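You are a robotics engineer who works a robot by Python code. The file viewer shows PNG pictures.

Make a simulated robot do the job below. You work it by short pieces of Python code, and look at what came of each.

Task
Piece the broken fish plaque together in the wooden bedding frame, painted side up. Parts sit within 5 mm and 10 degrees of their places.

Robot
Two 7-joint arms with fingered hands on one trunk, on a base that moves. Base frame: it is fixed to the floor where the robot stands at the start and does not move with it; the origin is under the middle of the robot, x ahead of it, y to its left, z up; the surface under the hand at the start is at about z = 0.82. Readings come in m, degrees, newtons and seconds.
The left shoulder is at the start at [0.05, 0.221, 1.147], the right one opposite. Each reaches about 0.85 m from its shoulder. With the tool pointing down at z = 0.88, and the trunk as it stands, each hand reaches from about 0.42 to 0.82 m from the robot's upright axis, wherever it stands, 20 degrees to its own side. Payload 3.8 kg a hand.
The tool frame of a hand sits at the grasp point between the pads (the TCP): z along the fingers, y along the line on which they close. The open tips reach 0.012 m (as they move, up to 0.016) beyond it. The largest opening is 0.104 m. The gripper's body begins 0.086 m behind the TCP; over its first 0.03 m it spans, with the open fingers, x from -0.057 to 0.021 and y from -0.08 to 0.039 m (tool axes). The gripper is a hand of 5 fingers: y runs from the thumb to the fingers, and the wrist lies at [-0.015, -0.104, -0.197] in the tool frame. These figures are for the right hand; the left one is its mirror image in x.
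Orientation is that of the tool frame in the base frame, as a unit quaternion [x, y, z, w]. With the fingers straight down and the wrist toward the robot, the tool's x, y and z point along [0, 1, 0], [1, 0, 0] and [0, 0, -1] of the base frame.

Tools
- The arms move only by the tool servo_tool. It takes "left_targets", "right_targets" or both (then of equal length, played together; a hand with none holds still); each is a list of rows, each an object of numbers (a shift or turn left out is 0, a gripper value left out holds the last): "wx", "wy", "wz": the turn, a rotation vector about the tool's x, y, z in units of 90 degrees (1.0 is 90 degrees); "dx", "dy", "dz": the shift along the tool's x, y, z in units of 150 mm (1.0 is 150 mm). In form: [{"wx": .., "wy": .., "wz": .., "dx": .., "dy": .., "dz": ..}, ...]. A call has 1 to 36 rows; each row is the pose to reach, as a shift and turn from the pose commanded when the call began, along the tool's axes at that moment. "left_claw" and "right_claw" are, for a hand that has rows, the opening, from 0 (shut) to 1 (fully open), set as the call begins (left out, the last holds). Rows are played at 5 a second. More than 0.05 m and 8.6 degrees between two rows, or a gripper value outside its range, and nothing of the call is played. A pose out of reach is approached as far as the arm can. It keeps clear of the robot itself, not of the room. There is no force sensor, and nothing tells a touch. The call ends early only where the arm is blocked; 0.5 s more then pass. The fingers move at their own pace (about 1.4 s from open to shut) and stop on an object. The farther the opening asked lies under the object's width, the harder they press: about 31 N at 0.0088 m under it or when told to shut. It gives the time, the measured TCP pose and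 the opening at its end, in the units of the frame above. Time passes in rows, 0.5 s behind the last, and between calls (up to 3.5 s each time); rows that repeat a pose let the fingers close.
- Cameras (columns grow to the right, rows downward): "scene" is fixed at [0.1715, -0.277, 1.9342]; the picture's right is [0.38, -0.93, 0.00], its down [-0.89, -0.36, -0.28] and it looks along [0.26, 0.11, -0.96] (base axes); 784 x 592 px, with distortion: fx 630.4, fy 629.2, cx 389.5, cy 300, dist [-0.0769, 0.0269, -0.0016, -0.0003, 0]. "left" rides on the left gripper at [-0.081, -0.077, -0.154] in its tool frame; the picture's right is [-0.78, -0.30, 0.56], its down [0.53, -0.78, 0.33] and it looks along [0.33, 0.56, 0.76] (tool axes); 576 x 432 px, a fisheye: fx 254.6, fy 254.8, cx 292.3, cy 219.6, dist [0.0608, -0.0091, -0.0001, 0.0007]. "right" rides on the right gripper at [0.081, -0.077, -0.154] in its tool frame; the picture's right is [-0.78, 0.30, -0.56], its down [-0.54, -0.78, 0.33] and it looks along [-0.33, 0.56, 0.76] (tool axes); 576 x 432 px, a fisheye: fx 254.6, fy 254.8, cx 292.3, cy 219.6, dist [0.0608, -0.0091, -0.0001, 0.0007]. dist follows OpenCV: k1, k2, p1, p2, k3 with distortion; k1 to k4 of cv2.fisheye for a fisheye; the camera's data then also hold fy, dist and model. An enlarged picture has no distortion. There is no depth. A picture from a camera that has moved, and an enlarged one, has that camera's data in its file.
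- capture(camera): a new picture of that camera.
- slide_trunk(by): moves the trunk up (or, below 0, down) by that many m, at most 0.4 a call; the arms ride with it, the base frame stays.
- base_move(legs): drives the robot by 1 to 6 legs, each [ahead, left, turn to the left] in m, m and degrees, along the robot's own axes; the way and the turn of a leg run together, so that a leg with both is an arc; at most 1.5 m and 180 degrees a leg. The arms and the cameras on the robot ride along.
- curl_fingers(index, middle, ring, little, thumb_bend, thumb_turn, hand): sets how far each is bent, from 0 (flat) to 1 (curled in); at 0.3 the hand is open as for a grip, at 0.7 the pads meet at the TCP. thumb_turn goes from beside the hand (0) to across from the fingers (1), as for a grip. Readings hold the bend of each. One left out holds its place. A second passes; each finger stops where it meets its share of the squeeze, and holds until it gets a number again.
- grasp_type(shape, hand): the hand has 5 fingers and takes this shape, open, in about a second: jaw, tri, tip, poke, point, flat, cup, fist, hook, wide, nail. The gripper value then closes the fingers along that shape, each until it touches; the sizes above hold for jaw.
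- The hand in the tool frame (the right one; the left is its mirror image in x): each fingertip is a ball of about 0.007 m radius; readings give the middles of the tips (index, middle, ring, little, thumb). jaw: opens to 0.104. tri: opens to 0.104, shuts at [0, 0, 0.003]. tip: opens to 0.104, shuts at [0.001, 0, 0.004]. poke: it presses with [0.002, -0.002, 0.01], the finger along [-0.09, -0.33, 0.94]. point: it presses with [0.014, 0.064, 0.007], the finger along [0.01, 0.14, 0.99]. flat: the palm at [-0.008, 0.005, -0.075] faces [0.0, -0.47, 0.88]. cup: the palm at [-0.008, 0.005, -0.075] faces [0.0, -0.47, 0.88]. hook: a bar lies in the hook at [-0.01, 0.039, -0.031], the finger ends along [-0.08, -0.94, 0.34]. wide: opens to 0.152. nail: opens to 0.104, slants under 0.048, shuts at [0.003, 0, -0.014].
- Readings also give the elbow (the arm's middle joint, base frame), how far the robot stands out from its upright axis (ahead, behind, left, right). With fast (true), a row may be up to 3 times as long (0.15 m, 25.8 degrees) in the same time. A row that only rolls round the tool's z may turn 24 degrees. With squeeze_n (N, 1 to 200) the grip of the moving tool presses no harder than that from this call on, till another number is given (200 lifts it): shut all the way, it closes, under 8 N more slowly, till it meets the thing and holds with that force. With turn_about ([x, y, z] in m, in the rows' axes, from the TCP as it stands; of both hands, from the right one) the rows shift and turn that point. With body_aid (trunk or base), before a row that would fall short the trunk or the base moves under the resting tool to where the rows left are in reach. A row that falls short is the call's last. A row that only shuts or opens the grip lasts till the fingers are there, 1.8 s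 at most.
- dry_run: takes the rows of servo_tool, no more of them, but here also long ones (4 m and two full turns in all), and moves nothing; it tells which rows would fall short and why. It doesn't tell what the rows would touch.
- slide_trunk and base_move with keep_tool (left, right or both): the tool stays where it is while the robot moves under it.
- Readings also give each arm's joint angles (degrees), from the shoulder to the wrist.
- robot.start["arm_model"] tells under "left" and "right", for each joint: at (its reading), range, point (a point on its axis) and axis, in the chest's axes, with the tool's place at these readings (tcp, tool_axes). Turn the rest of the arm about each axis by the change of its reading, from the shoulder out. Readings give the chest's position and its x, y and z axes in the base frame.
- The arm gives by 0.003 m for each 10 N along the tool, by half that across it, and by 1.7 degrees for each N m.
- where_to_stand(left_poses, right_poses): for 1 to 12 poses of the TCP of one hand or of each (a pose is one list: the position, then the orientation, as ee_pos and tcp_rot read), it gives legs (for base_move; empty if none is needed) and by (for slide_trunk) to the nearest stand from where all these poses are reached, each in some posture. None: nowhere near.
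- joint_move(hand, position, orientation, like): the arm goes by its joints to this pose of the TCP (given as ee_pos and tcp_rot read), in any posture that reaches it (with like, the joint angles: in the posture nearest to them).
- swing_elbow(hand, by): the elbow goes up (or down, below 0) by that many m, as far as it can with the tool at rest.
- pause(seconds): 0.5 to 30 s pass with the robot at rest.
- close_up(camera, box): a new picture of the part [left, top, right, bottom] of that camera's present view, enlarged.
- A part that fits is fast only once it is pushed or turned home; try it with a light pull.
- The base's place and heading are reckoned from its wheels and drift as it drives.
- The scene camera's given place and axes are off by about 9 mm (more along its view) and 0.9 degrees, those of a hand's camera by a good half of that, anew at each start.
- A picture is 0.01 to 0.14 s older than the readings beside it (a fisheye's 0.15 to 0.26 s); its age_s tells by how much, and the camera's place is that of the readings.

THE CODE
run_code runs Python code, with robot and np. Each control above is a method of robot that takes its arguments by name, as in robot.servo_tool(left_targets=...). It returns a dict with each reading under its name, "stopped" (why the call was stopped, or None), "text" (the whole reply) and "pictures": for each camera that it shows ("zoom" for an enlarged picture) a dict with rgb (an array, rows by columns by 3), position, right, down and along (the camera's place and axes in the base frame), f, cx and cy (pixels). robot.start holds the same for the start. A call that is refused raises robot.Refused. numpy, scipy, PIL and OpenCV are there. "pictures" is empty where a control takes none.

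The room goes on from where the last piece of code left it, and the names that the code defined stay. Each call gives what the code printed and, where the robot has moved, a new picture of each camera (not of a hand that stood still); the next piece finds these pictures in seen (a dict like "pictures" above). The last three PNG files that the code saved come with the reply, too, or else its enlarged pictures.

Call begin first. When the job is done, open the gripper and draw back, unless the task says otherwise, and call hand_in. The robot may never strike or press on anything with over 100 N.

Request:
begin()

```text
The code runs in /workdir/runs/start0.
time: 0.0
left_ee_pos: [0.539, 0.1038, 1.147]
left_tcp_rot: [0.707, 0.707, 0.0, 0.0]
left_gripper_width: 0.1037
left_shape: jaw
left_bend: [0.3, 0.3, 0.3, 0.3, 0.3, 0.97]
left_fingertips: [[-0.0058, 0.0576, 0.0027], [0.012, 0.0587, 0.004], [0.0284, 0.0598, -0.0007], [0.0428, 0.0571, -0.0179], [-0.0001, -0.0587, 0.0016]]
left_joint angles: [85.6, 23.8, -39.5, 100.3, 45.9, -115.2, 45.4]
left_elbow: [0.3252, 0.3226, 1.1115]
right_ee_pos: [0.5428, -0.2915, 1.0791]
right_tcp_rot: [0.708, 0.706, -0.001, 0.001]
right_gripper_width: 0.1036
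right_shape: jaw
right_bend: [0.3, 0.3, 0.3, 0.3, 0.3, 0.97]
right_fingertips: [[0.006, 0.0579, 0.003], [-0.0107, 0.0588, 0.0042], [-0.0281, 0.0586, -0.0003], [-0.0429, 0.0566, -0.0189], [-0.0004, -0.059, 0.0022]]
right_joint angles: [69.6, 56.5, -31.8, 106.7, 60.2, -95.8, 31.5]
right_elbow: [0.2164, -0.4552, 1.0866]
trunk travel left (down, up): [-0.225, 0.231]
robot x, y, heading: [-0.0016, 0.002, -0.3]
stands out: [0.62, 0.319, 0.397, 0.535]
chest position: [0.0106, -0.0002, 1.1516]
chest axes: [[0.99, 0.0, -0.1411], [0.0, 1.0, 0.0001], [0.1411, -0.0001, 0.99]]
at 0 s; pictures: scene, right, left
```

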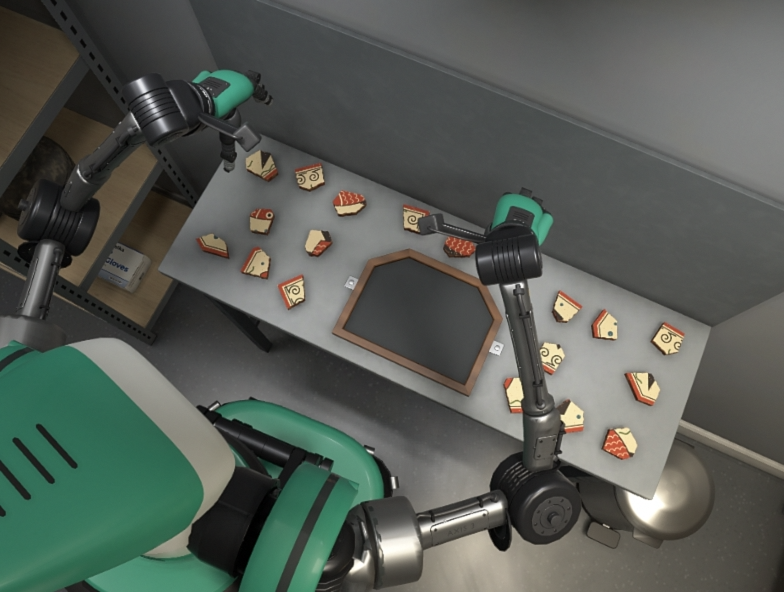

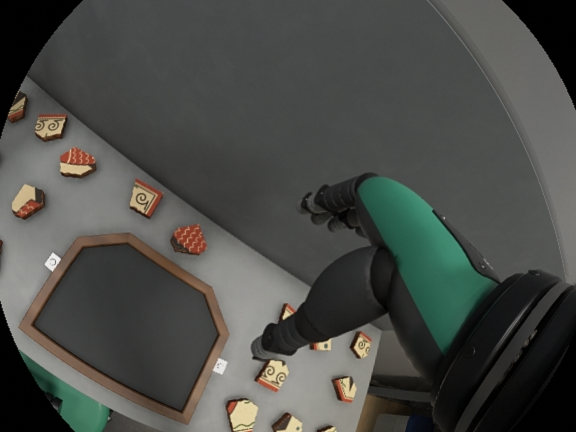

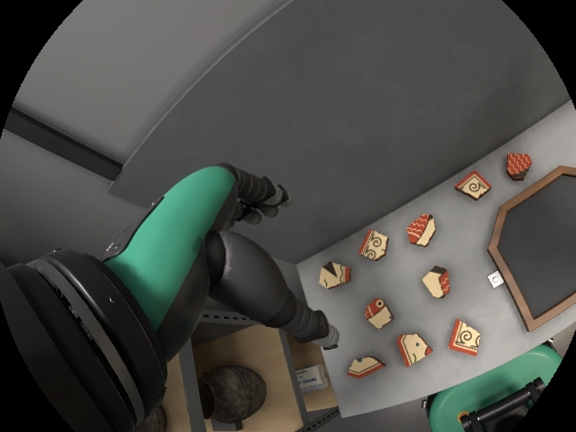

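```python
import os, json
from PIL import Image
print(robot.start.keys())
print({k:v for k,v in robot.start['pictures']['scene'].items() if k!='rgb'})
print({k:v for k,v in robot.start['pictures']['right'].items() if k!='rgb'})
print(robot.start['arm_model'])
r=robot.close_up(camera='scene', box=[170,120,390,330])
print(r.keys())
z=r['pictures']['zoom']; print(z['rgb'].shape, {k:v for k,v in z.items() if k!='rgb'})
Image.fromarray(z['rgb']).save('a.png')
r=robot.close_up(camera='scene', box=[320,190,540,410])
Image.fromarray(r['pictures']['zoom']['rgb']).save('b.png')
r=robot.close_up(camera='scene', box=[490,270,710,480])
Image.fromarray(r['pictures']['zoom']['rgb']).save('c.png')
print(r['text'])
```

```text
dict_keys(['stopped', 'text', 'time', 'left_ee_pos', 'left_tcp_rot', 'left_gripper_width', 'left_shape', 'left_bend', 'left_fingertips', 'left_joint angles', 'left_elbow', 'right_ee_pos', 'right_tcp_rot', 'right_gripper_width', 'right_shape', 'right_bend', 'right_fingertips', 'right_joint angles', 'right_elbow', 'trunk travel left (down, up)', 'robot x, y, heading', 'stands out', 'chest position', 'chest axes', 'pictures', 'arm_model'])
{'position': array([ 0.1715, -0.277 ,  1.9342]), 'right': array([ 0.3788, -0.9255,  0.    ]), 'down': array([-0.8889, -0.3639, -0.2782]), 'along': array([ 0.2575,  0.1054, -0.9605]), 'f': 630.4, 'cx': 389.5, 'cy': 300.0, 'fy': 629.2, 'dist': array([-0.0769,  0.0269, -0.0016, -0.0003,  0.    ]), 'model': 'radial', 'age_s': 0.026}
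{'position': array([ 0.4674, -0.2103,  1.2332]), 'right': array([ 0.2965, -0.7768,  0.5555]), 'down': array([-0.7774, -0.5342, -0.3321]), 'along': array([ 0.5547, -0.3333, -0.7623]), 'f': 254.6, 'cx': 292.3, 'cy': 219.6, 'fy': 254.8, 'dist': array([ 0.0608, -0.0091, -0.0001,  0.0007]), 'model': 'fisheye', 'age_s': 0.209}
{'left': {'at': [85.56, 23.82, -39.46, 100.3, 45.87, -115.17, 45.39], 'range': [[-66.0, 170.0], [-23.0, 147.0], [-147.0, 147.0], [2.0, 144.0], [-164.0, 164.0], [-115.0, 115.0], [-172.0, 172.0]], 'point': [[0.0396, 0.1521, 0.0002], [0.0396, 0.2212, 0.0002], [0.1196, 0.2565, -0.006], [0.3153, 0.3219, 0.0018], [0.359, 0.263, 0.0825], [0.3919, 0.1193, 0.2498], [0.4308, 0.1193, 0.211]], 'axis': [[0.0, -1.0, 0.0001], [0.0772, 0.0001, 0.997], [-0.9121, -0.4038, 0.0706], [0.2618, -0.7063, -0.6577], [-0.1473, 0.6442, -0.7505], [-0.5024, -0.7024, -0.5043], [-0.7085, 0.0, 0.7057]], 'slides': [False, False, False, False, False, False, False], 'tcp': [0.5231, 0.1043, 0.0693], 'tool_axes': [[-0.0001, 1.0, -0.0001], [0.99, 0.0001, 0.1411], [0.1411, -0.0001, -0.99]]}, 'right': {'at': [69.61, 56.46, -31.8, 106.74, 60.17, -95.76, 31.48], 'range': [[-66.0, 170.0], [-23.0, 147.0], [-147.0, 147.0], [2.0, 144.0], [-164.0, 164.0], [-115.0, 115.0], [-172.0, 172.0]], 'point': [[0.0396, -0.152, 0.0002], [0.0396, -0.221, 0.0002], [0.085, -0.2941, -0.0166], [0.2118, -0.4558, -0.0369], [0.288, -0.4225, 0.0337], [0.4059, -0.3068, 0.1835], [0.4448, -0.3068, 0.1447]], 'axis': [[0.0, -1.0, 0.0001], [-0.3481, 0.0, -0.9374], [0.5179, -0.8335, -0.1923], [-0.4806, -0.4695, 0.7407], [0.5285, 0.5189, 0.6719], [0.368, -0.8532, 0.3695], [0.7081, -0.0004, -0.7061]], 'slides': [False, False, False, False, False, False, False], 'tcp': [0.537, -0.2918, 0.0029], 'tool_axes': [[0.0009, 1.0, 0.0003],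 [0.9901, -0.0009, 0.1405], [0.1405, 0.0002, -0.9901]]}}
dict_keys(['stopped', 'text', '2.77 times; it has an f, cx and cy of its own', 'pictures'])
(591, 784, 3) {'position': array([ 0.1715, -0.277 ,  1.9342]), 'right': array([ 0.3788, -0.9255,  0.    ]), 'down': array([-0.8889, -0.3639, -0.2782]), 'along': array([ 0.2575,  0.1054, -0.9605]), 'f': 1748.6, 'cx': 699.8, 'cy': 506.5, 'age_s': 0.026}
2.74 times; it has an f, cx and cy of its own
at 0 s; pictures: a.png, b.png, c.png
```

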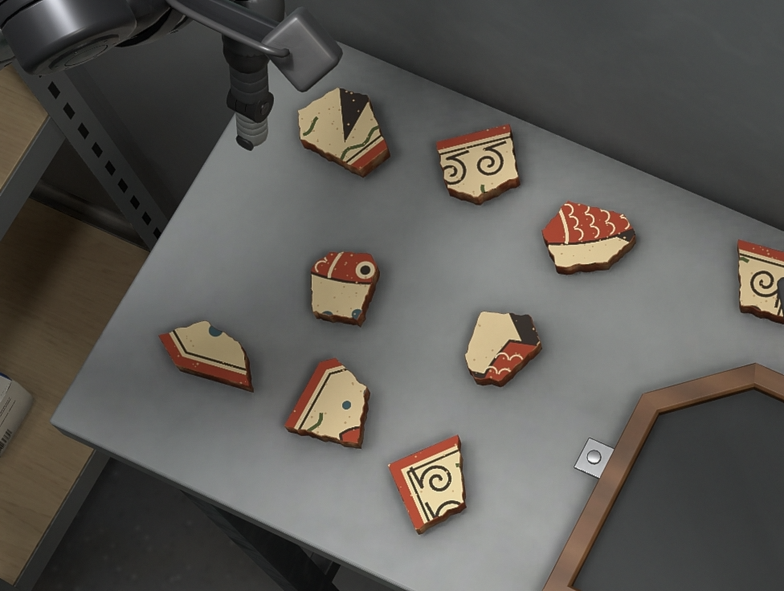

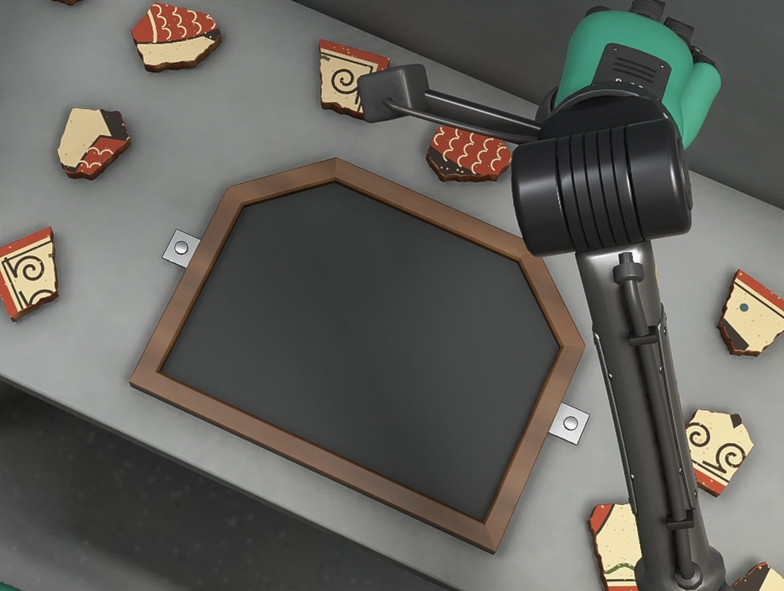

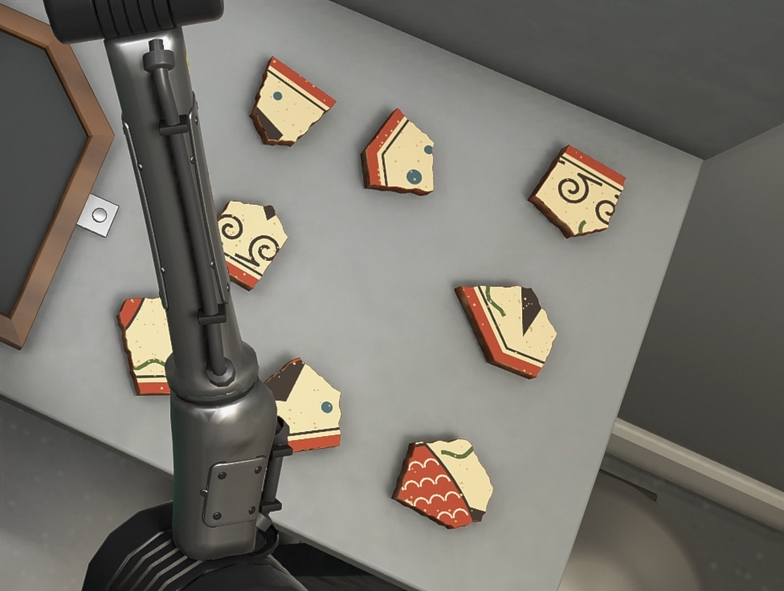

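```python
lib = r'''
import numpy as np, cv2, pickle
from PIL import Image
from scipy.spatial.transform import Rotation as Rot
np.set_printoptions(precision=4, suppress=True, linewidth=160)
def camR(p):
    R=np.array([p['right'],p['down'],p['along']],float)
    U,S,Vt=np.linalg.svd(R); return U@Vt
def camK(p):
    return np.array([[p['f'],0,p['cx']],[0,p.get('fy',p['f']),p['cy']],[0,0,1.]])
def proj(p,P):
    P=np.atleast_2d(np.asarray(P,float)); X=(P-np.asarray(p['position']))@camR(p).T
    m=p.get('model'); K=camK(p)
    if m=='fisheye':
        r=np.hypot(X[:,0],X[:,1]); th=np.arctan2(r,X[:,2]); k=p['dist']
        td=th*(1+k[0]*th**2+k[1]*th**4+k[2]*th**6+k[3]*th**8)
        x=X[:,0]/np.maximum(r,1e-12)*td; y=X[:,1]/np.maximum(r,1e-12)*td
    else:
        x=X[:,0]/X[:,2]; y=X[:,1]/X[:,2]
        if m=='radial':
            k1,k2,p1,p2,k3=p['dist']; r2=x*x+y*y; s=1+k1*r2+k2*r2**2+k3*r2**3
            x,y=x*s+2*p1*x*y+p2*(r2+2*x*x), y*s+p1*(r2+2*y*y)+2*p2*x*y
    return np.stack([K[0,0]*x+K[0,2],K[1,1]*y+K[1,2]],1)
def rays(p,uv):
    uv=np.atleast_2d(np.asarray(uv,float)); K=camK(p); m=p.get('model')
    if m=='fisheye':
        x=(uv[:,0]-K[0,2])/K[0,0]; y=(uv[:,1]-K[1,2])/K[1,1]; td=np.hypot(x,y); th=td.copy(); k=p['dist']
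        for _ in range(12):
            f=th*(1+k[0]*th**2+k[1]*th**4+k[2]*th**6+k[3]*th**8)-td
            th=th-f/(1+3*k[0]*th**2+5*k[1]*th**4+7*k[2]*th**6+9*k[3]*th**8)
        s=np.sin(th)/np.maximum(td,1e-12); d=np.stack([x*s,y*s,np.cos(th)],1)
    elif m=='radial':
        n=cv2.undistortPoints(uv.reshape(-1,1,2),K,np.asarray(p['dist'],float)).reshape(-1,2); d=np.c_[n,np.ones(len(n))]
    else:
        d=np.stack([(uv[:,0]-K[0,2])/K[0,0],(uv[:,1]-K[1,2])/K[1,1],np.ones(len(uv))],1)
    d=d@camR(p); return d/np.linalg.norm(d,axis=1,keepdims=True)
def unproj(p,uv,z):
    d=rays(p,uv); c=np.asarray(p['position']); t=(z-c[2])/d[:,2]; return c+d*t[:,None]
def ortho(p,x0,x1,y0,y1,z,res=0.0005,rgb=None):
    # picture: up=+x, left=+y
    xs=x1-(np.arange(int(round((x1-x0)/res)))+.5)*res; ys=y1-(np.arange(int(round((y1-y0)/res)))+.5)*res
    Y,X=np.meshgrid(ys,xs); P=np.stack([X.ravel(),Y.ravel(),np.full(X.size,z)],1)
    uv=proj(p,P).astype(np.float32); fr=((P-np.asarray(p['position']))@camR(p)[2])>0
    uv[~fr]=-1000
    return cv2.remap(p['rgb'] if rgb is None else rgb,uv[:,0].reshape(X.shape),uv[:,1].reshape(X.shape),cv2.INTER_CUBIC)
def save(a,n): Image.fromarray(np.ascontiguousarray(a).astype(np.uint8)).save(n)
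'''
open('lib.py','w').write(lib); exec(lib)
S=robot.start['pictures']['scene']
print('table',unproj(S,[[160,271],[262,133],[712,326],[652,498]],0.82))
print('frame',unproj(S,[[333,332],[369,259],[409,249],[480,282],[502,317],[469,394]],0.83))
pcs=[[261,164],[310,176],[349,202],[416,217],[459,246],[261,220],[318,242],[213,244],[257,262],[292,291],[566,305],[605,325],[669,338],[551,357],[643,387],[514,395],[571,415],[620,443]]
print(unproj(S,pcs,0.83))
```

```text
table [[ 0.3589  0.2667  0.82  ]
 [ 0.6969  0.2148  0.82  ]
 [ 0.6497 -0.7274  0.82  ]
 [ 0.3121 -0.7072  0.82  ]]
frame [[ 0.3734 -0.0845  0.83  ]
 [ 0.5266 -0.0905  0.83  ]
 [ 0.5733 -0.1519  0.83  ]
 [ 0.5626 -0.297   0.83  ]
 [ 0.515  -0.357   0.83  ]
 [ 0.3611 -0.3501  0.83  ]]
[[ 0.6291  0.182   0.83  ]
 [ 0.6413  0.082   0.83  ]
 [ 0.6191 -0.0101  0.83  ]
 [ 0.6386 -0.1402  0.83  ]
 [ 0.6144 -0.2363  0.83  ]
 [ 0.5217  0.1302  0.83  ]
 [ 0.5217  0.0113  0.83  ]
 [ 0.4432  0.1934  0.83  ]
 [ 0.4423  0.1004  0.83  ]
 [ 0.4157  0.0162  0.83  ]
 [ 0.5809 -0.4586  0.83  ]
 [ 0.5719 -0.5368  0.83  ]
 [ 0.5931 -0.654   0.83  ]
 [ 0.4784 -0.4633  0.83  ]
 [ 0.4886 -0.6341  0.83  ]
 [ 0.3892 -0.4242  0.83  ]
 [ 0.3935 -0.5289  0.83  ]
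 [ 0.3792 -0.6241  0.83  ]]
at 0 s; pictures: none, as the robot has not moved
```

```python
lib2 = r'''
LOG=[]
st=dict(robot.start) if 'st' not in globals() else st
def upd(r):
    global st
    for k,v in r.items():
        if k not in ('pictures','text','stopped'): st[k]=v
    if r.get('stopped'): print('STOPPED:',r['stopped'])
    return r
def pose(h): return np.array(st[h+'_ee_pos'],float), Rot.from_quat(st[h+'_tcp_rot'])
R0=Rot.from_matrix(np.array([[0,1,0],[1,0,0],[0,0,-1.]]).T)
def Rz(deg): return Rot.from_euler('z',deg,degrees=True)
def down(yaw): return Rz(yaw)*R0
def mkrows(p0,r0,wps,step=0.04,astep=7.5):
    rows=[]; pp,rp=p0,r0
    for (p,r) in wps:
        p=np.asarray(p,float); dr=(rp.inv()*r).as_rotvec()
        n=max(1,int(np.ceil(np.linalg.norm(p-pp)/step-1e-6)),int(np.ceil(np.degrees(np.linalg.norm(dr))/astep-1e-6)))
        for i in range(1,n+1):
            pi=pp+(p-pp)*i/n; ri=rp*Rot.from_rotvec(dr*i/n)
            d=r0.inv().apply(pi-p0)/0.15; w=(r0.inv()*ri).as_rotvec()/(np.pi/2)
            rows.append(dict(dx=float(d[0]),dy=float(d[1]),dz=float(d[2]),wx=float(w[0]),wy=float(w[1]),wz=float(w[2])))
        pp,rp=p,r
    return rows
def dry(h,wps,step=1,astep=60):
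    p0,r0=pose(h); return robot.dry_run(**{h+'_targets':mkrows(p0,r0,wps,step,astep)})
'''
open('lib2.py','w').write(lib2); exec(lib2)
for p,y in [([0.25,-0.62,1.15],-60),([0.3,-0.65,1.15],-45),([0.15,-0.7,1.15],-70)]:
    print(p,dry('right',[(p,down(y))],0.05,10)['text'])
for p,y in [([0.42,0.35,1.15],20),([0.45,0.3,1.15],20)]:
    print(p,dry('left',[(p,down(y))],0.05,10)['text'])
```

```text
[0.25, -0.62, 1.15] every row is in reach
right fingertips at the last pose, as now bent (base frame): [[0.285, -0.668, 1.146], [0.271, -0.678, 1.145], [0.256, -0.686, 1.149], [0.242, -0.692, 1.168], [0.221, -0.57, 1.148]]
[0.3, -0.65, 1.15] every row is in reach
right fingertips at the last pose, as now bent (base frame): [[0.346, -0.688, 1.146], [0.335, -0.701, 1.145], [0.323, -0.713, 1.149], [0.311, -0.722, 1.168], [0.259, -0.609, 1.147]]
[0.15, -0.7, 1.15] every row is in reach
right fingertips at the last pose, as now bent (base frame): [[0.177, -0.754, 1.146], [0.161, -0.761, 1.145], [0.145, -0.766, 1.149], [0.13, -0.77, 1.168], [0.131, -0.646, 1.147]]
[0.42, 0.35, 1.15] every row is in reach
left fingertips at the last pose, as now bent (base frame): [[0.476, 0.365, 1.147], [0.471, 0.381, 1.146], [0.467, 0.397, 1.15], [0.459, 0.41, 1.169], [0.364, 0.33, 1.148]]
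[0.45, 0.3, 1.15] every row is in reach
left fingertips at the last pose, as now bent (base frame): [[0.506, 0.315, 1.147], [0.501, 0.331, 1.146], [0.497, 0.347, 1.15], [0.489, 0.36, 1.169], [0.394, 0.28, 1.148]]
at 0 s; pictures: scene
```

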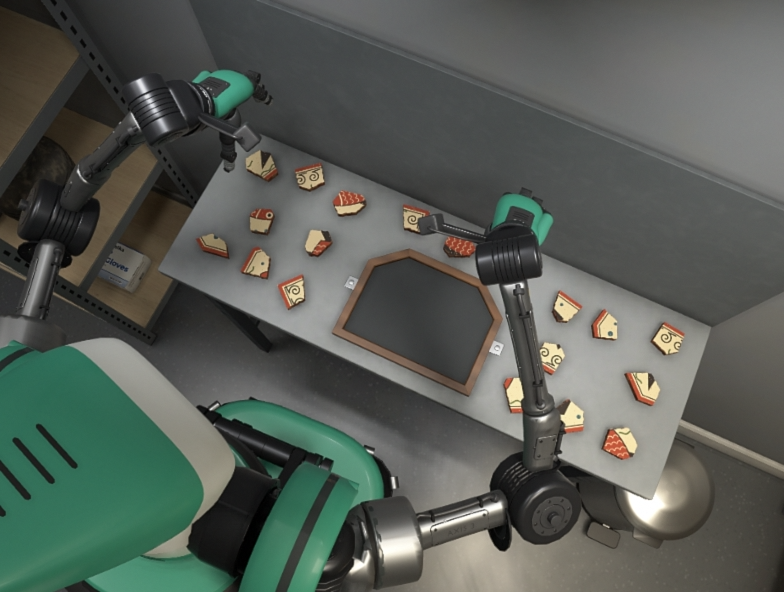

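```python
print('shelf post foot',unproj(S,[[152,342],[150,338]],0.0))
print('bin',unproj(S,[[665,490]],0.5))
print('baseboard',unproj(S,[[690,430],[783,470]],0.05))
r=robot.close_up(camera='right', box=[300,280,500,432]); save(r['pictures']['zoom']['rgb'],'a.png')
r=robot.close_up(camera='left', box=[130,250,380,432]); save(r['pictures']['zoom']['rgb'],'b.png')
r=robot.close_up(camera='scene', box=[0,0,330,400]); save(r['pictures']['zoom']['rgb'],'c.png')
```

```text
shelf post foot [[ 0.2762  0.5786  0.    ]
 [ 0.2852  0.5907 -0.    ]]
bin [[ 0.3797 -0.8534  0.5   ]]
baseboard [[ 0.6409 -1.057   0.05  ]
 [ 0.6305 -1.3547  0.05  ]]
at 0 s; pictures: a.png, b.png, c.png
```

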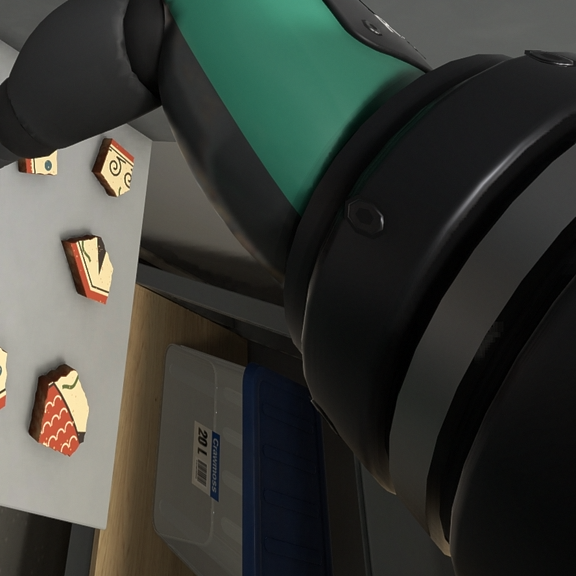

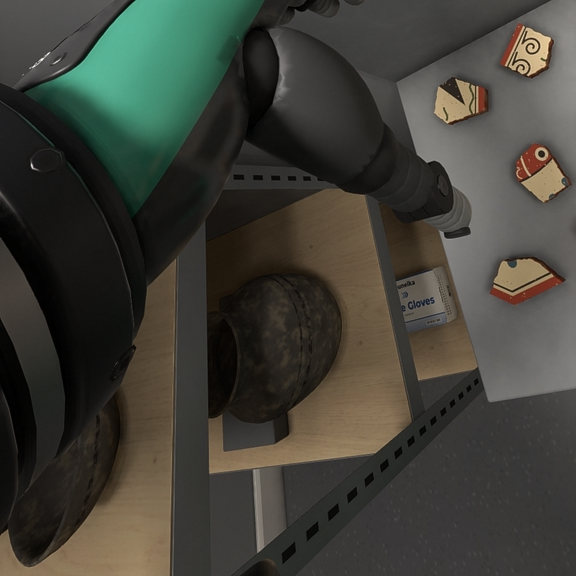

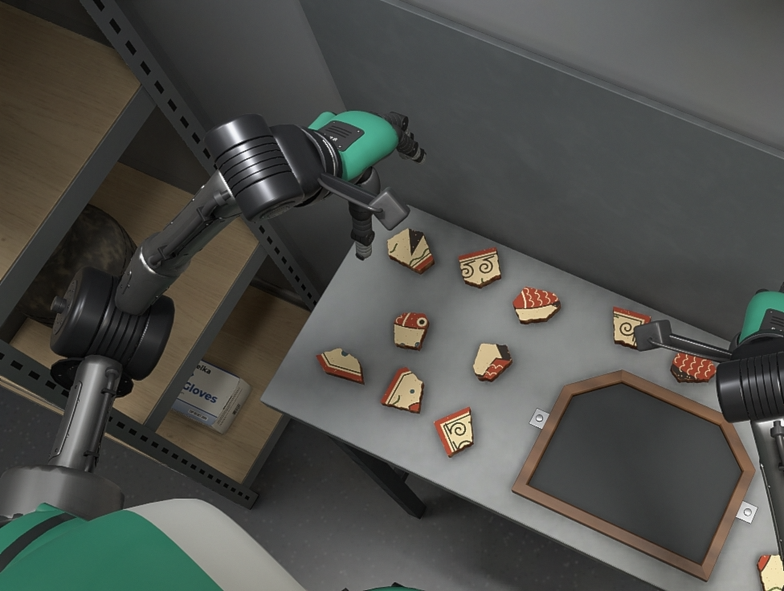

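```python
lib3 = r'''
if 'cmd' not in globals(): cmd={h:pose(h) for h in ('left','right')}
def move(h,wps,claw=None,step=0.04,astep=7.5,hold=0,quiet=False,**kw):
    if isinstance(wps,tuple): wps=[wps]
    wps=list(wps)+[wps[-1]]*hold
    # split into calls of <=36 rows
    p0,r0=cmd[h]; rows=mkrows(p0,r0,wps,step,astep)
    absr=[(p0+r0.apply(np.array([w['dx'],w['dy'],w['dz']])*.15), r0*Rot.from_rotvec(np.array([w['wx'],w['wy'],w['wz']])*np.pi/2)) for w in rows]
    r=None
    while absr:
        ch,absr=absr[:36],absr[36:]
        a={h+'_targets':mkrows(*cmd[h],ch,1,400)}
        if claw is not None: a[h+'_claw']=float(claw)
        r=upd(robot.servo_tool(**a,**kw))
        pm,rm=pose(h); e=pm-ch[-1][0]; er=np.degrees((rm*ch[-1][1].inv()).as_rotvec())
        if r.get('stopped') or 'short' in r['text']:
            print(r['text']); cmd[h]=(pm,rm); r['bad']=True; return r
        cmd[h]=ch[-1]
    if not quiet: print(h,'at',pm,'err mm',np.round(e*1e3,1),'deg',np.round(er,2),'w',st[h+'_gripper_width'],'t',st['time'])
    return r
'''
open('lib3.py','w').write(lib3); exec(lib3)
r=move('right',([0.25,-0.62,1.15],down(-60)))
print(r['text'])
```

```text
right at [ 0.2496 -0.6189  1.1499] err mm [-0.4  1.1 -0.1] deg [0.22 0.06 0.13] w 0.1039 t 3.0
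time: 3.0
left_ee_pos: [0.5389, 0.1038, 1.1471]
left_tcp_rot: [0.707, 0.707, 0.0, 0.0]
left_gripper_width: 0.1037
left_shape: jaw
left_bend: [0.3, 0.3, 0.3, 0.3, 0.3, 0.97]
left_fingertips: [[-0.0058, 0.0576, 0.0027], [0.012, 0.0587, 0.004], [0.0284, 0.0598, -0.0007], [0.0428, 0.0571, -0.0179], [-0.0001, -0.0587, 0.0016]]
left_joint angles: [85.4, 23.8, -39.5, 100.3, 45.8, -115.1, 45.4]
left_elbow: [0.3224, 0.3223, 1.1092]
right_ee_pos: [0.2496, -0.6189, 1.1499]
right_tcp_rot: [0.966, 0.26, 0.0, -0.002]
right_gripper_width: 0.1039
right_shape: jaw
right_bend: [0.3, 0.3, 0.3, 0.3, 0.3, 0.97]
right_fingertips: [[0.006, 0.0579, 0.003], [-0.0107, 0.0588, 0.0042], [-0.0281, 0.0586, -0.0003], [-0.0429, 0.0566, -0.0189], [-0.0004, -0.059, 0.0022]]
right_joint angles: [74.6, 133.8, -46.7, 111.7, 88.9, -81.2, 45.9]
right_elbow: [-0.1131, -0.4452, 1.2375]
right joints allow a turn about the tool's z of: [140.0, -110.0]
trunk travel left (down, up): [-0.225, 0.231]
robot x, y, heading: [-0.0016, 0.002, -0.3]
stands out: [0.615, 0.32, 0.398, 0.701]
chest position: [0.0107, 0.0006, 1.1521]
chest axes: [[0.9902, 0.0, -0.14], [0.0, 1.0, -0.0001], [0.14, 0.0001, 0.9902]]
at 3 s; pictures: scene, right
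```

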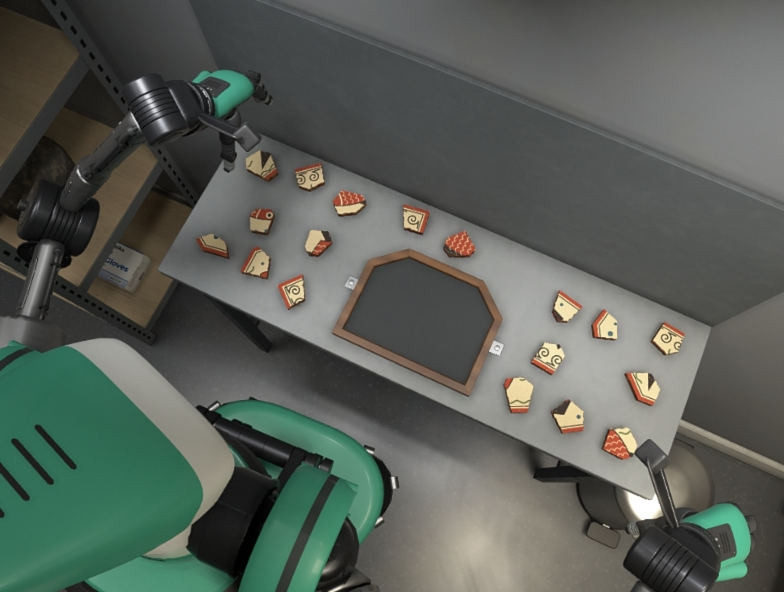

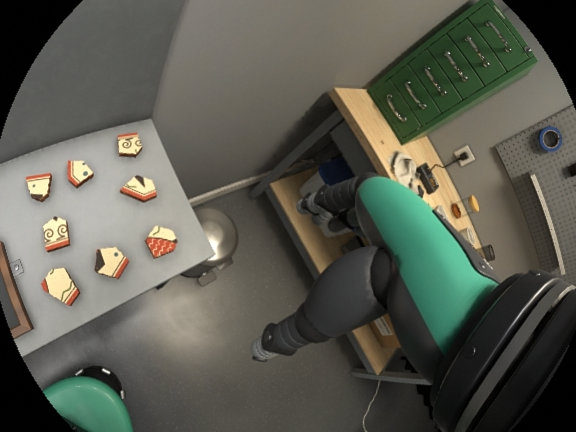

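```python
pcs=[[261,164],[310,176],[349,202],[416,219],[459,244],[261,220],[318,242],[213,244],[257,262],[292,291],[566,305],[605,325],[669,338],[549,357],[643,387],[518,395],[569,415],[620,443]]
Z0={}
for i,(u,v) in enumerate(pcs):
    Z0[i]=robot.close_up(camera='scene', box=[u-65,v-49,u+65,v+49])['pictures']['zoom']
ZF=[robot.close_up(camera='scene', box=[u-65,v-49,u+65,v+49])['pictures']['zoom'] for u,v in [(385,280),(460,295),(380,335),(455,360)]]
S0=seen['scene']
C0=unproj(S0,pcs,0.83)
tiles=[]
for i in range(18):
    c=C0[i]; t=ortho(Z0[i],c[0]-.045,c[0]+.045,c[1]-.045,c[1]+.045,0.83,0.0003).copy()
    cv2.putText(t,str(i),(5,25),0,0.9,(255,255,0),2); tiles.append(t)
save(np.vstack([np.hstack(tiles[0:3]),np.hstack(tiles[3:6]),np.hstack(tiles[6:9])]),'a.png')
save(np.vstack([np.hstack(tiles[9:12]),np.hstack(tiles[12:15]),np.hstack(tiles[15:18])]),'b.png')
save(ZF[0]['rgb'],'c.png')
pickle.dump((S0,Z0,ZF),open('scene0.pkl','wb'))
```

```text
at 3 s; pictures: a.png, b.png, c.png
```

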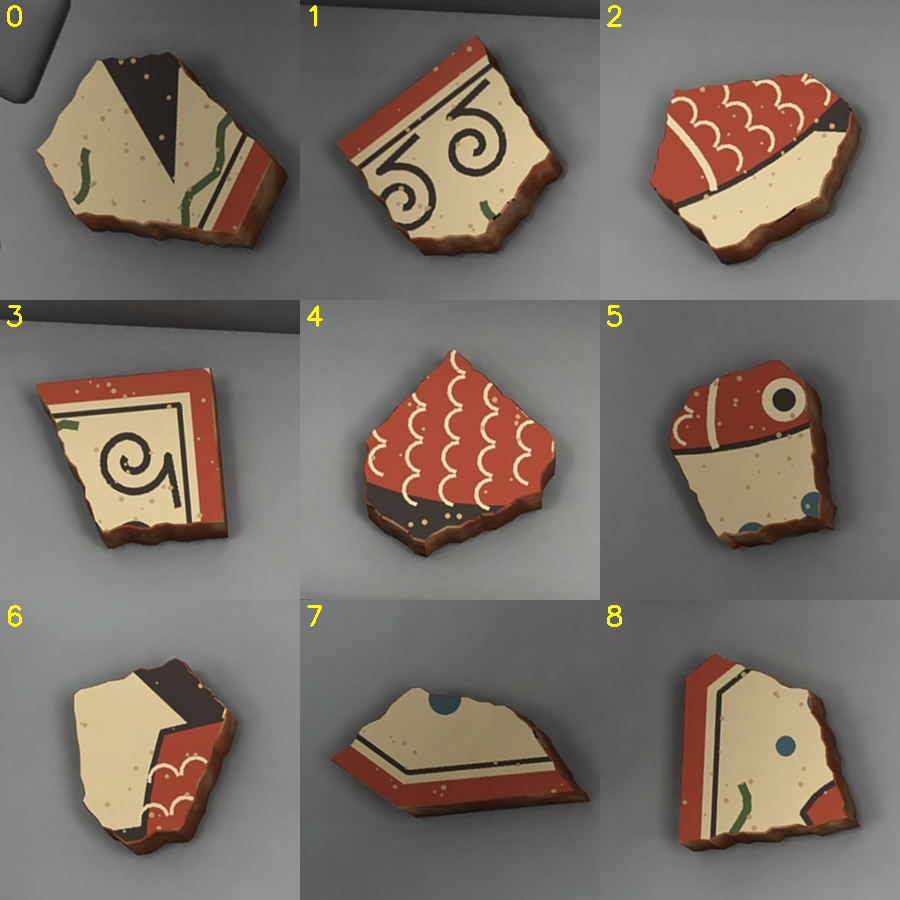

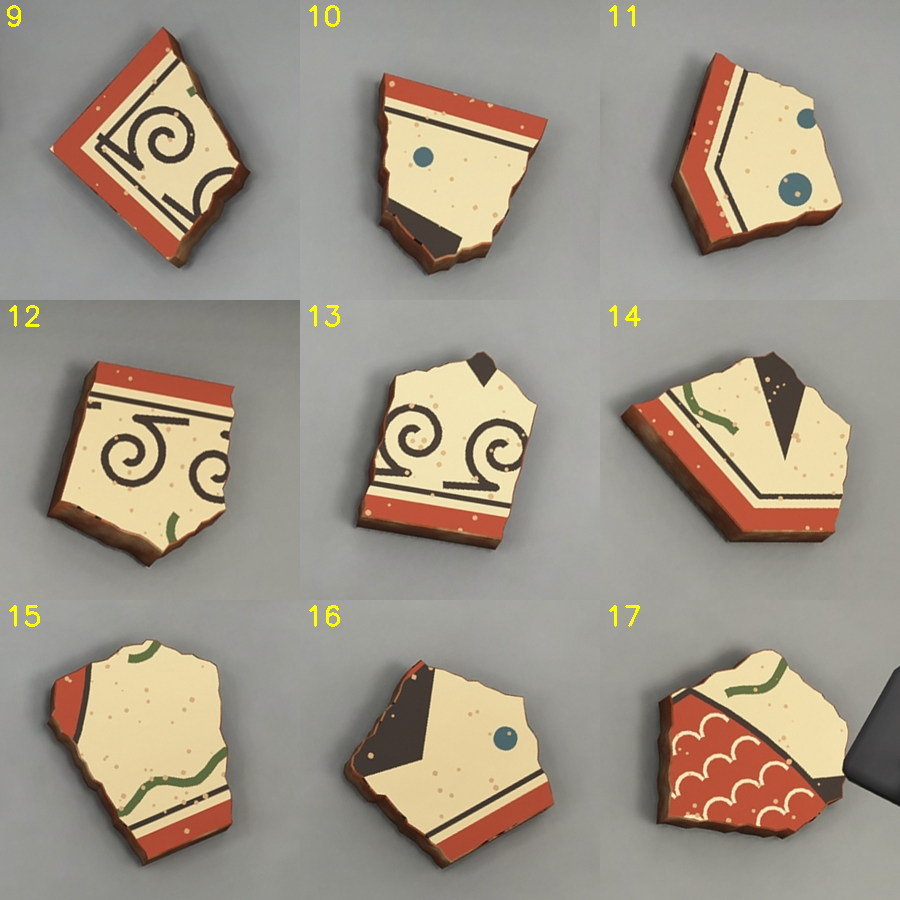

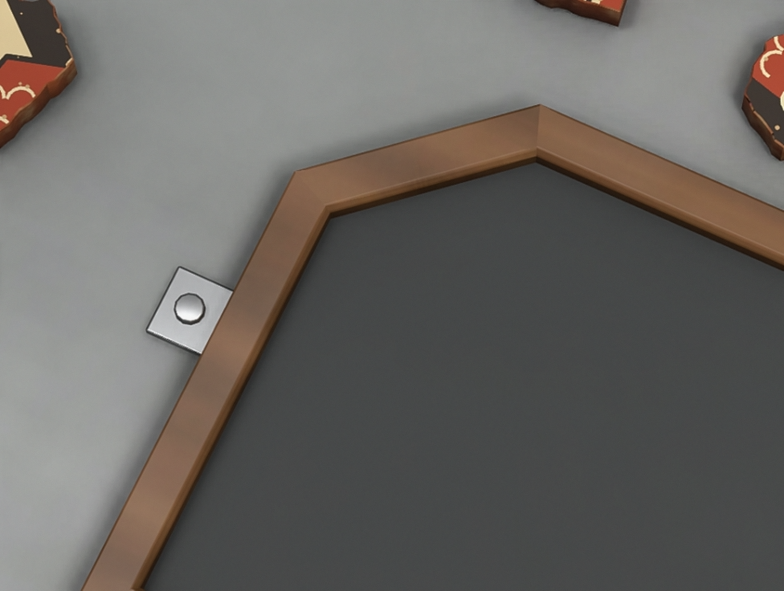

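```python
def tilt(yaw,pitch=0,roll=0):
    # pitch>0 : fingers lean toward the tool's +y ; roll about tool y
    return down(yaw)*Rot.from_euler('x',-pitch,degrees=True)*Rot.from_euler('y',roll,degrees=True)
views=[([0.45,-0.55,1.03],tilt(-20)),([0.48,-0.55,1.0],tilt(20,-15,0)),([0.45,-0.45,1.0],tilt(50,-15,15)),([0.48,-0.35,1.02],tilt(0,-20,15)),
([0.45,-0.25,1.0],tilt(-30,0,0)),([0.48,-0.25,1.0],tilt(40,0,0)),([0.48,-0.15,1.0],tilt(80,-10,0)),([0.45,-0.1,0.98],tilt(20,-20,15))]
for p,r_ in views:
    print(p,dry('right',[(p,r_)],0.05,10)['text'][:300])
r=robot.close_up(camera='right', box=[10,130,160,300]); z=r['pictures']['zoom']; print(z['rgb'].shape,{k:v for k,v in z.items() if k!='rgb'})
print({k:v for k,v in seen['right'].items() if k!='rgb'})
```

```text
[0.45, -0.55, 1.03] every row is in reach
right fingertips at the last pose, as now bent (base frame): [[0.508, -0.567, 1.027], [0.503, -0.583, 1.026], [0.497, -0.599, 1.03], [0.49, -0.612, 1.049], [0.396, -0.532, 1.028]]
[0.48, -0.55, 1.0] every row is in reach
right fingertips at the last pose, as now bent (base frame): [[0.531, -0.528, 0.982], [0.538, -0.544, 0.981], [0.545, -0.559, 0.984], [0.553, -0.572, 1.003], [0.427, -0.572, 1.013]]
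[0.45, -0.45, 1.0] every row is in reach
right fingertips at the last pose, as now bent (base frame): [[0.482, -0.406, 0.983], [0.494, -0.416, 0.978], [0.508, -0.428, 0.977], [0.524, -0.439, 0.992], [0.414, -0.496, 1.013]]
[0.48, -0.35, 1.02] every row is in reach
right fingertips at the last pose, as now bent (base frame): [[0.536, -0.346, 0.998], [0.535, -0.362, 0.993], [0.535, -0.38, 0.993], [0.538, -0.399, 1.007], [0.426, -0.352, 1.038]]
[0.45, -0.25, 1.0] every row is in reach
right fingertips at the last pose, as now bent (base frame): [[0.505, -0.276, 0.996], [0.497, -0.291, 0.995], [0.489, -0.306, 0.999], [0.479, -0.318, 1.018], [0.401, -0.223, 0.997]]
[0.48, -0.25, 1.0] every row is in reach
right fingertips at the last pose, as now bent (base frame): [[0.522, -0.211, 0.996], [0.534, -0.223, 0.995], [0.545, -0.236, 0.999], [0.553, -0.249, 1.018], [0.436, -0.29, 0.997]]
[0.48, -0.15, 1.0] every row is in reach
right fingertips at the last pose, as now bent (base frame): [[0.486, -0.096, 0.986], [0.503, -0.098, 0.985], [0.519, -0.1, 0.989], [0.534, -0.101, 1.008], [0.472, -0.21, 1.008]]
[0.45, -0.1, 0.98] every row is in reach
right fingertips at the last pose, as now bent (base frame): [[0.5, -0.078, 0.958], [0.505, -0.093, 0.953], [0.511, -0.11, 0.952], [0.52, -0.127, 0.967], [0.399, -0.121, 0.998]]
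(576, 576, 3) {'position': array([ 0.2815, -0.5138,  1.3049]), 'right': array([-0.523 , -0.6468,  0.5551]), 'down': array([-0.8522,  0.4061, -0.3298]), 'along': array([-0.012 , -0.6455, -0.7636]), 'f': 445.5, 'cx': 826.1, 'cy': 302.8, 'age_s': 0.224}
{'position': array([ 0.2815, -0.5138,  1.3049]), 'right': array([-0.523 , -0.6468,  0.5551]), 'down': array([-0.8522,  0.4061, -0.3298]), 'along': array([-0.012 , -0.6455, -0.7636]), 'f': 254.6, 'cx': 292.3, 'cy': 219.6, 'fy': 254.8, 'dist': array([ 0.0608, -0.0091, -0.0001,  0.0007]), 'model': 'fisheye', 'age_s': 0.224}
at 3 s; pictures: scene, 046_zoom.png
```

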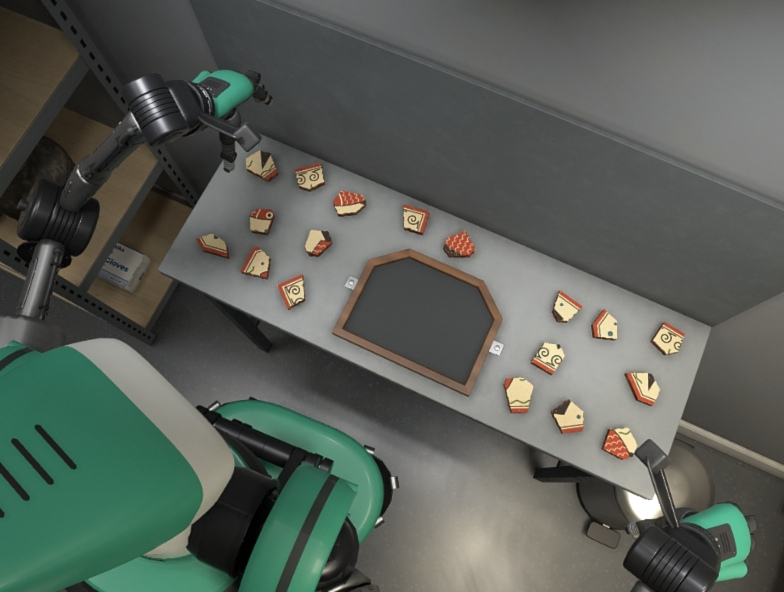

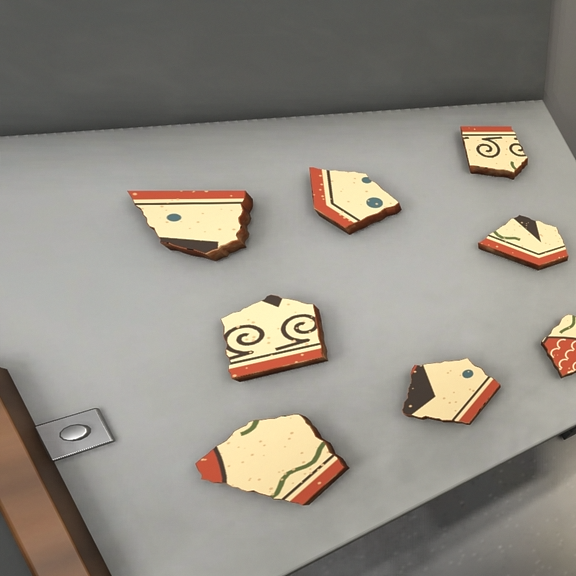

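```python
lib4 = r'''
def zoom_at(cam,base,P,half,maxz=6):
    # enlarged picture around world point P with half width half (m)
    P=np.asarray(P,float)
    pts=P+np.array([[a,b,0] for a in(-half,0,half) for b in(-half,0,half)])
    uv=proj(base,pts); c=proj(base,P)[0]; W,H=(784,592) if cam=='scene' else (576,432)
    hw=max(np.abs(uv-c).max(),W/maxz/2 if cam=='scene' else 40)
    box=[max(0,c[0]-hw),max(0,c[1]-hw),min(W,c[0]+hw),min(H,c[1]+hw)]
    return robot.close_up(camera=cam,box=[int(round(b)) for b in box])['pictures']['zoom']
def snap(cam):
    r=robot.capture(camera=cam); return r['pictures'][cam]
'''
open('lib4.py','w').write(lib4); exec(lib4)
CAL=[]
def calview(h):
    upd(robot.pause(seconds=0.6)); b=snap(h); d=dict(h=h,base=b,pose=pose(h),cmd=cmd[h],z={},joints=st[h+'_joint angles'])
    uv=proj(b,C0)
    for i in range(18):
        v=C0[i]-b['position']; ang=np.degrees(np.arccos(v@b['along']/np.linalg.norm(v)))
        if ang<58 and 15<uv[i,0]<561 and 15<uv[i,1]<417 and np.linalg.norm(v)<0.6:
            d['z'][i]=zoom_at(h,b,C0[i],0.05)
    CAL.append(d); print(list(d['z']))
    return d
for p,r_ in views[:6]:
    move('right',(p,r_)); calview('right')
save(np.vstack([np.hstack([CAL[k]['base']['rgb'] for k in (0,1,2)]),np.hstack([CAL[k]['base']['rgb'] for k in (3,4,5)])]),'a.png')
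```

```text
right at [ 0.4492 -0.5483  1.0304] err mm [-0.8  1.7  0.4] deg [0.09 0.07 0.05] w 0.1039 t 5.1
[4, 10, 11, 12, 13, 14, 15, 16, 17]
right at [ 0.4809 -0.5509  0.9987] err mm [ 0.9 -0.9 -1.3] deg [ 0.25 -0.27  0.26] w 0.1039 t 7.4
[4, 10, 11, 12, 13, 14, 15, 16, 17]
right at [ 0.4514 -0.4497  1.0022] err mm [1.4 0.3 2.2] deg [0.02 0.16 0.24] w 0.1039 t 9.3
[3, 4, 6, 9, 10, 11, 12, 13, 14, 15, 16, 17]
right at [ 0.482  -0.351   1.0178] err mm [ 2.  -1.  -2.2] deg [ 0.32 -0.12 -0.15] w 0.1039 t 11.7
[1, 2, 3, 4, 5, 6, 8, 9, 10, 11, 12, 13, 14, 15, 16, 17]
right at [ 0.4516 -0.2526  0.9992] err mm [ 1.6 -2.6 -0.8] deg [ 0.06 -0.1  -0.25] w 0.1039 t 13.7
[2, 3, 4, 10, 11, 13, 14, 15, 16, 17]
right at [ 0.4803 -0.2507  1.0017] err mm [ 0.3 -0.7  1.7] deg [ 0.31 -0.15  0.2 ] w 0.1039 t 16.7
[0, 1, 2, 3, 4, 5, 6, 7, 8, 9, 10]
at 17 s; pictures: scene, right, a.png
```

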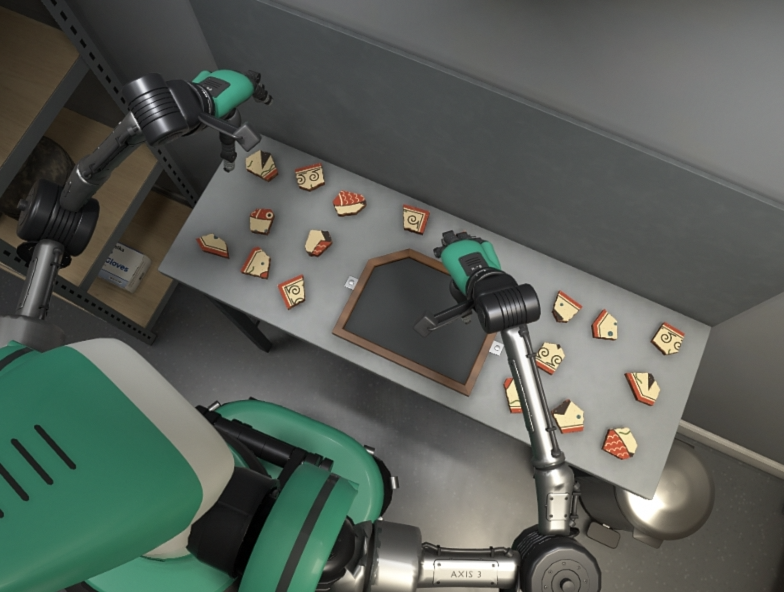

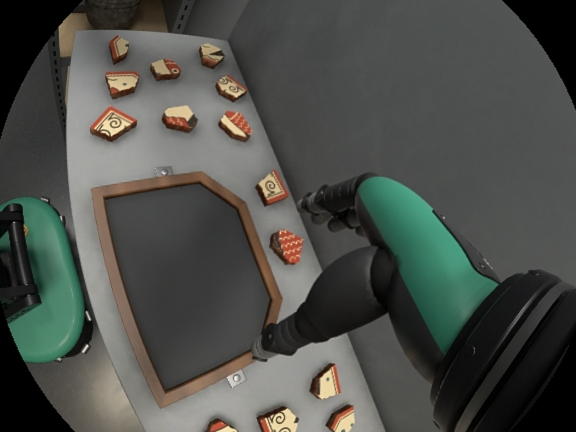

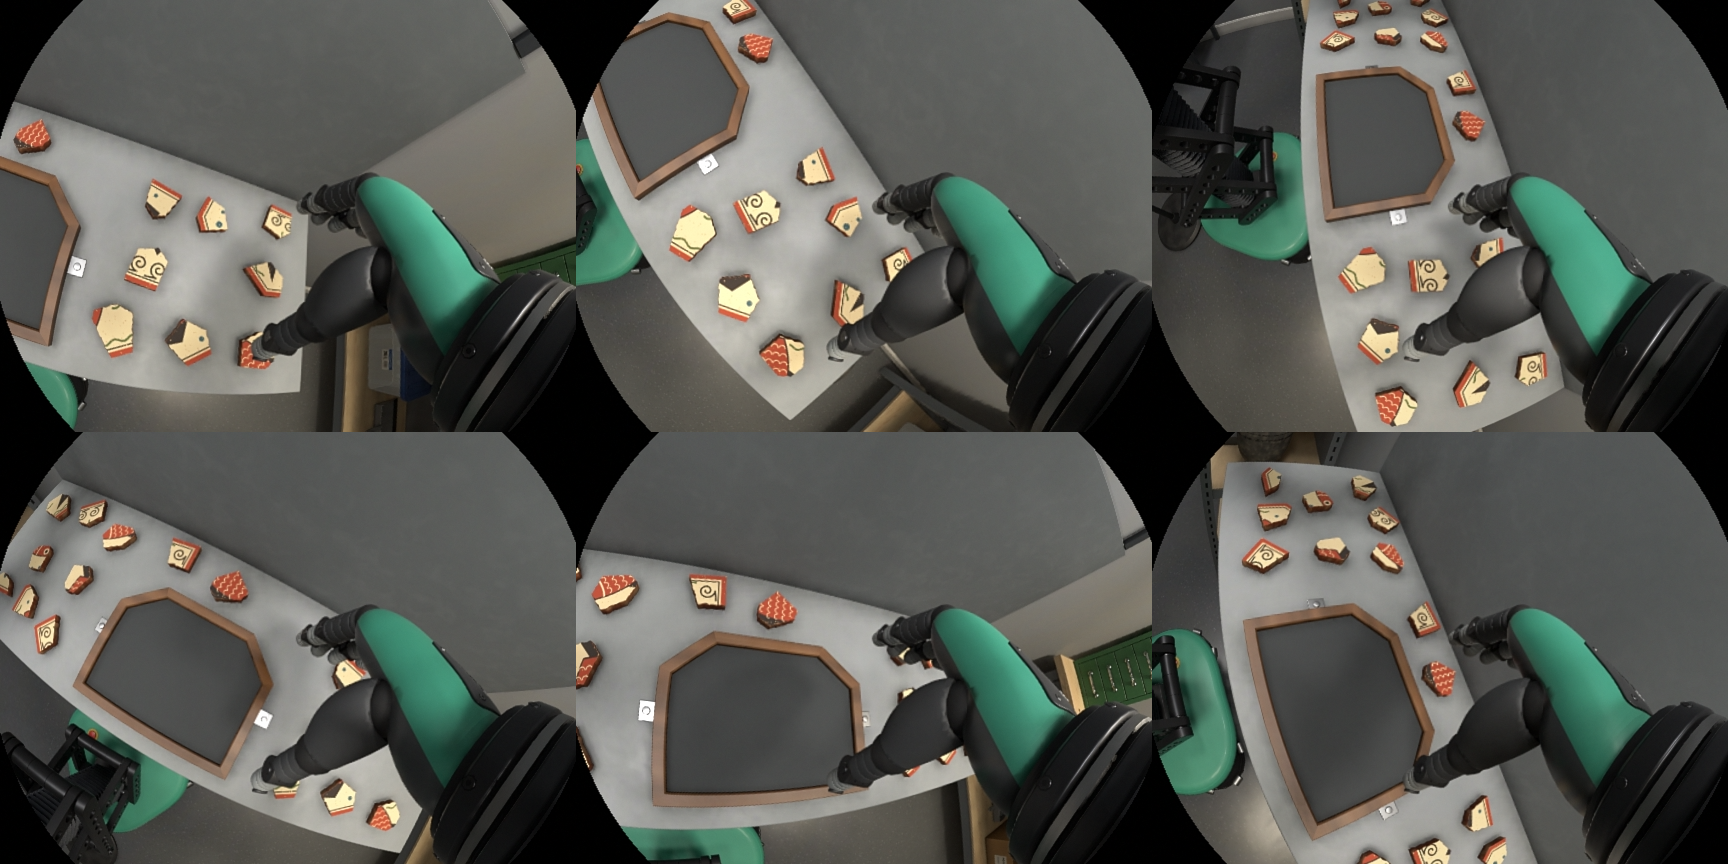

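```python
for d in CAL:
    print(np.round((d['pose'][0]-d['cmd'][0])*1e3,1), np.round(np.degrees((d['pose'][1]*d['cmd'][1].inv()).as_rotvec()),2), d['joints'])
move('right',([0.42,-0.5,1.05],down(0)))
lviews=[([0.48,0.12,1.02],tilt(0)),([0.45,0.15,1.0],tilt(-20,-15,0)),([0.45,0.05,1.0],tilt(-50,-15,-15)),([0.48,-0.05,1.02],tilt(0,-20,-15)),
([0.45,-0.1,1.0],tilt(25,0,0)),([0.48,-0.1,1.0],tilt(-40,0,0)),([0.48,-0.15,1.0],tilt(-75,-10,0))]
for p,r_ in lviews:
    print(p,dry('left',[(p,r_)],0.05,10)['text'][:200])
```

```text
[-0.4  0.5 -0.7] [ 0.16 -0.03  0.05] [67.2, 103.6, -51.7, 102.7, 84.0, -62.3, 24.8]
[ 1.1 -0.9 -1.6] [ 0.07 -0.3   0.12] [71.4, 78.5, -45.3, 72.9, 90.1, -86.5, -28.1]
[ 1.4 -0.2  2.1] [0.04 0.26 0.13] [70.6, 72.9, -43.6, 76.3, 103.1, -101.6, -38.4]
[ 2.  -1.4 -2.2] [ 0.34 -0.11 -0.07] [70.5, 74.8, -45.1, 98.6, 90.9, -88.1, 28.4]
[ 2.  -2.8 -0.7] [ 0.16 -0.04  0.  ] [74.9, 66.6, -56.2, 131.8, 53.4, -103.7, 82.9]
[ 0.3 -0.7  1.3] [0.26 0.01 0.1 ] [68.5, 76.3, -49.2, 116.1, 91.1, -66.5, -2.8]
right at [ 0.4188 -0.5003  1.0508] err mm [-1.2 -0.3  0.8] deg [ 0.32  0.   -0.16] w 0.1039 t 19.1
[0.48, 0.12, 1.02] every row is in reach
left fingertips at the last pose, as now bent (base frame): [[0.538, 0.115, 1.017], [0.539, 0.132, 1.016], [0.54, 0.149, 1.02], [0.537, 0.164, 1.039], [0.421, 0.12, 1.018]]
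[0.45, 0.15, 1.0] every row is in reach
left fingertips at the last pose, as now bent (base frame): [[0.5, 0.126, 0.982], [0.506, 0.142, 0.981], [0.514, 0.157, 0.985], [0.521, 0.17, 1.004], [0.396, 0.17, 1.014]]
[0.45, 0.05, 1.0] every row is in reach
left fingertips at the last pose, as now bent (base frame): [[0.481, 0.004, 0.984], [0.493, 0.014, 0.978], [0.507, 0.025, 0.978], [0.522, 0.037, 0.992], [0.413, 0.094, 1.014]]
[0.48, -0.05, 1.02] every row is in reach
left fingertips at the last pose, as now bent (base frame): [[0.534, -0.056, 0.999], [0.533, -0.04, 0.994], [0.534, -0.022, 0.993], [0.536, -0.003, 1.007], [0.424, -0.05, 1.039]]
[0.45, -0.1, 1.0] every row is in reach
left fingertips at the last pose, as now bent (base frame): [[0.505, -0.08, 0.997], [0.499, -0.065, 0.996], [0.492, -0.049, 1.0], [0.483, -0.036, 1.019], [0.396, -0.124, 0.998]]
[0.48, -0.1, 1.0] every row is in reach
left fingertips at the last pose, as now bent (base frame): [[0.52, -0.141, 0.997], [0.532, -0.129, 0.996], [0.544, -0.117, 1.0], [0.551, -0.103, 1.019], [0.435, -0.062, 0.998]]
[0.48, -0.15, 1.0] every row is in reach
left fingertips at the last pose, as now bent (base frame): [[0.489, -0.206, 0.987], [0.505, -0.202, 0.986], [0.522, -0.199, 0.99], [0.537, -0.196, 1.009], [0.465, -0.093, 1.008]
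at 19 s; pictures: scene, right
```

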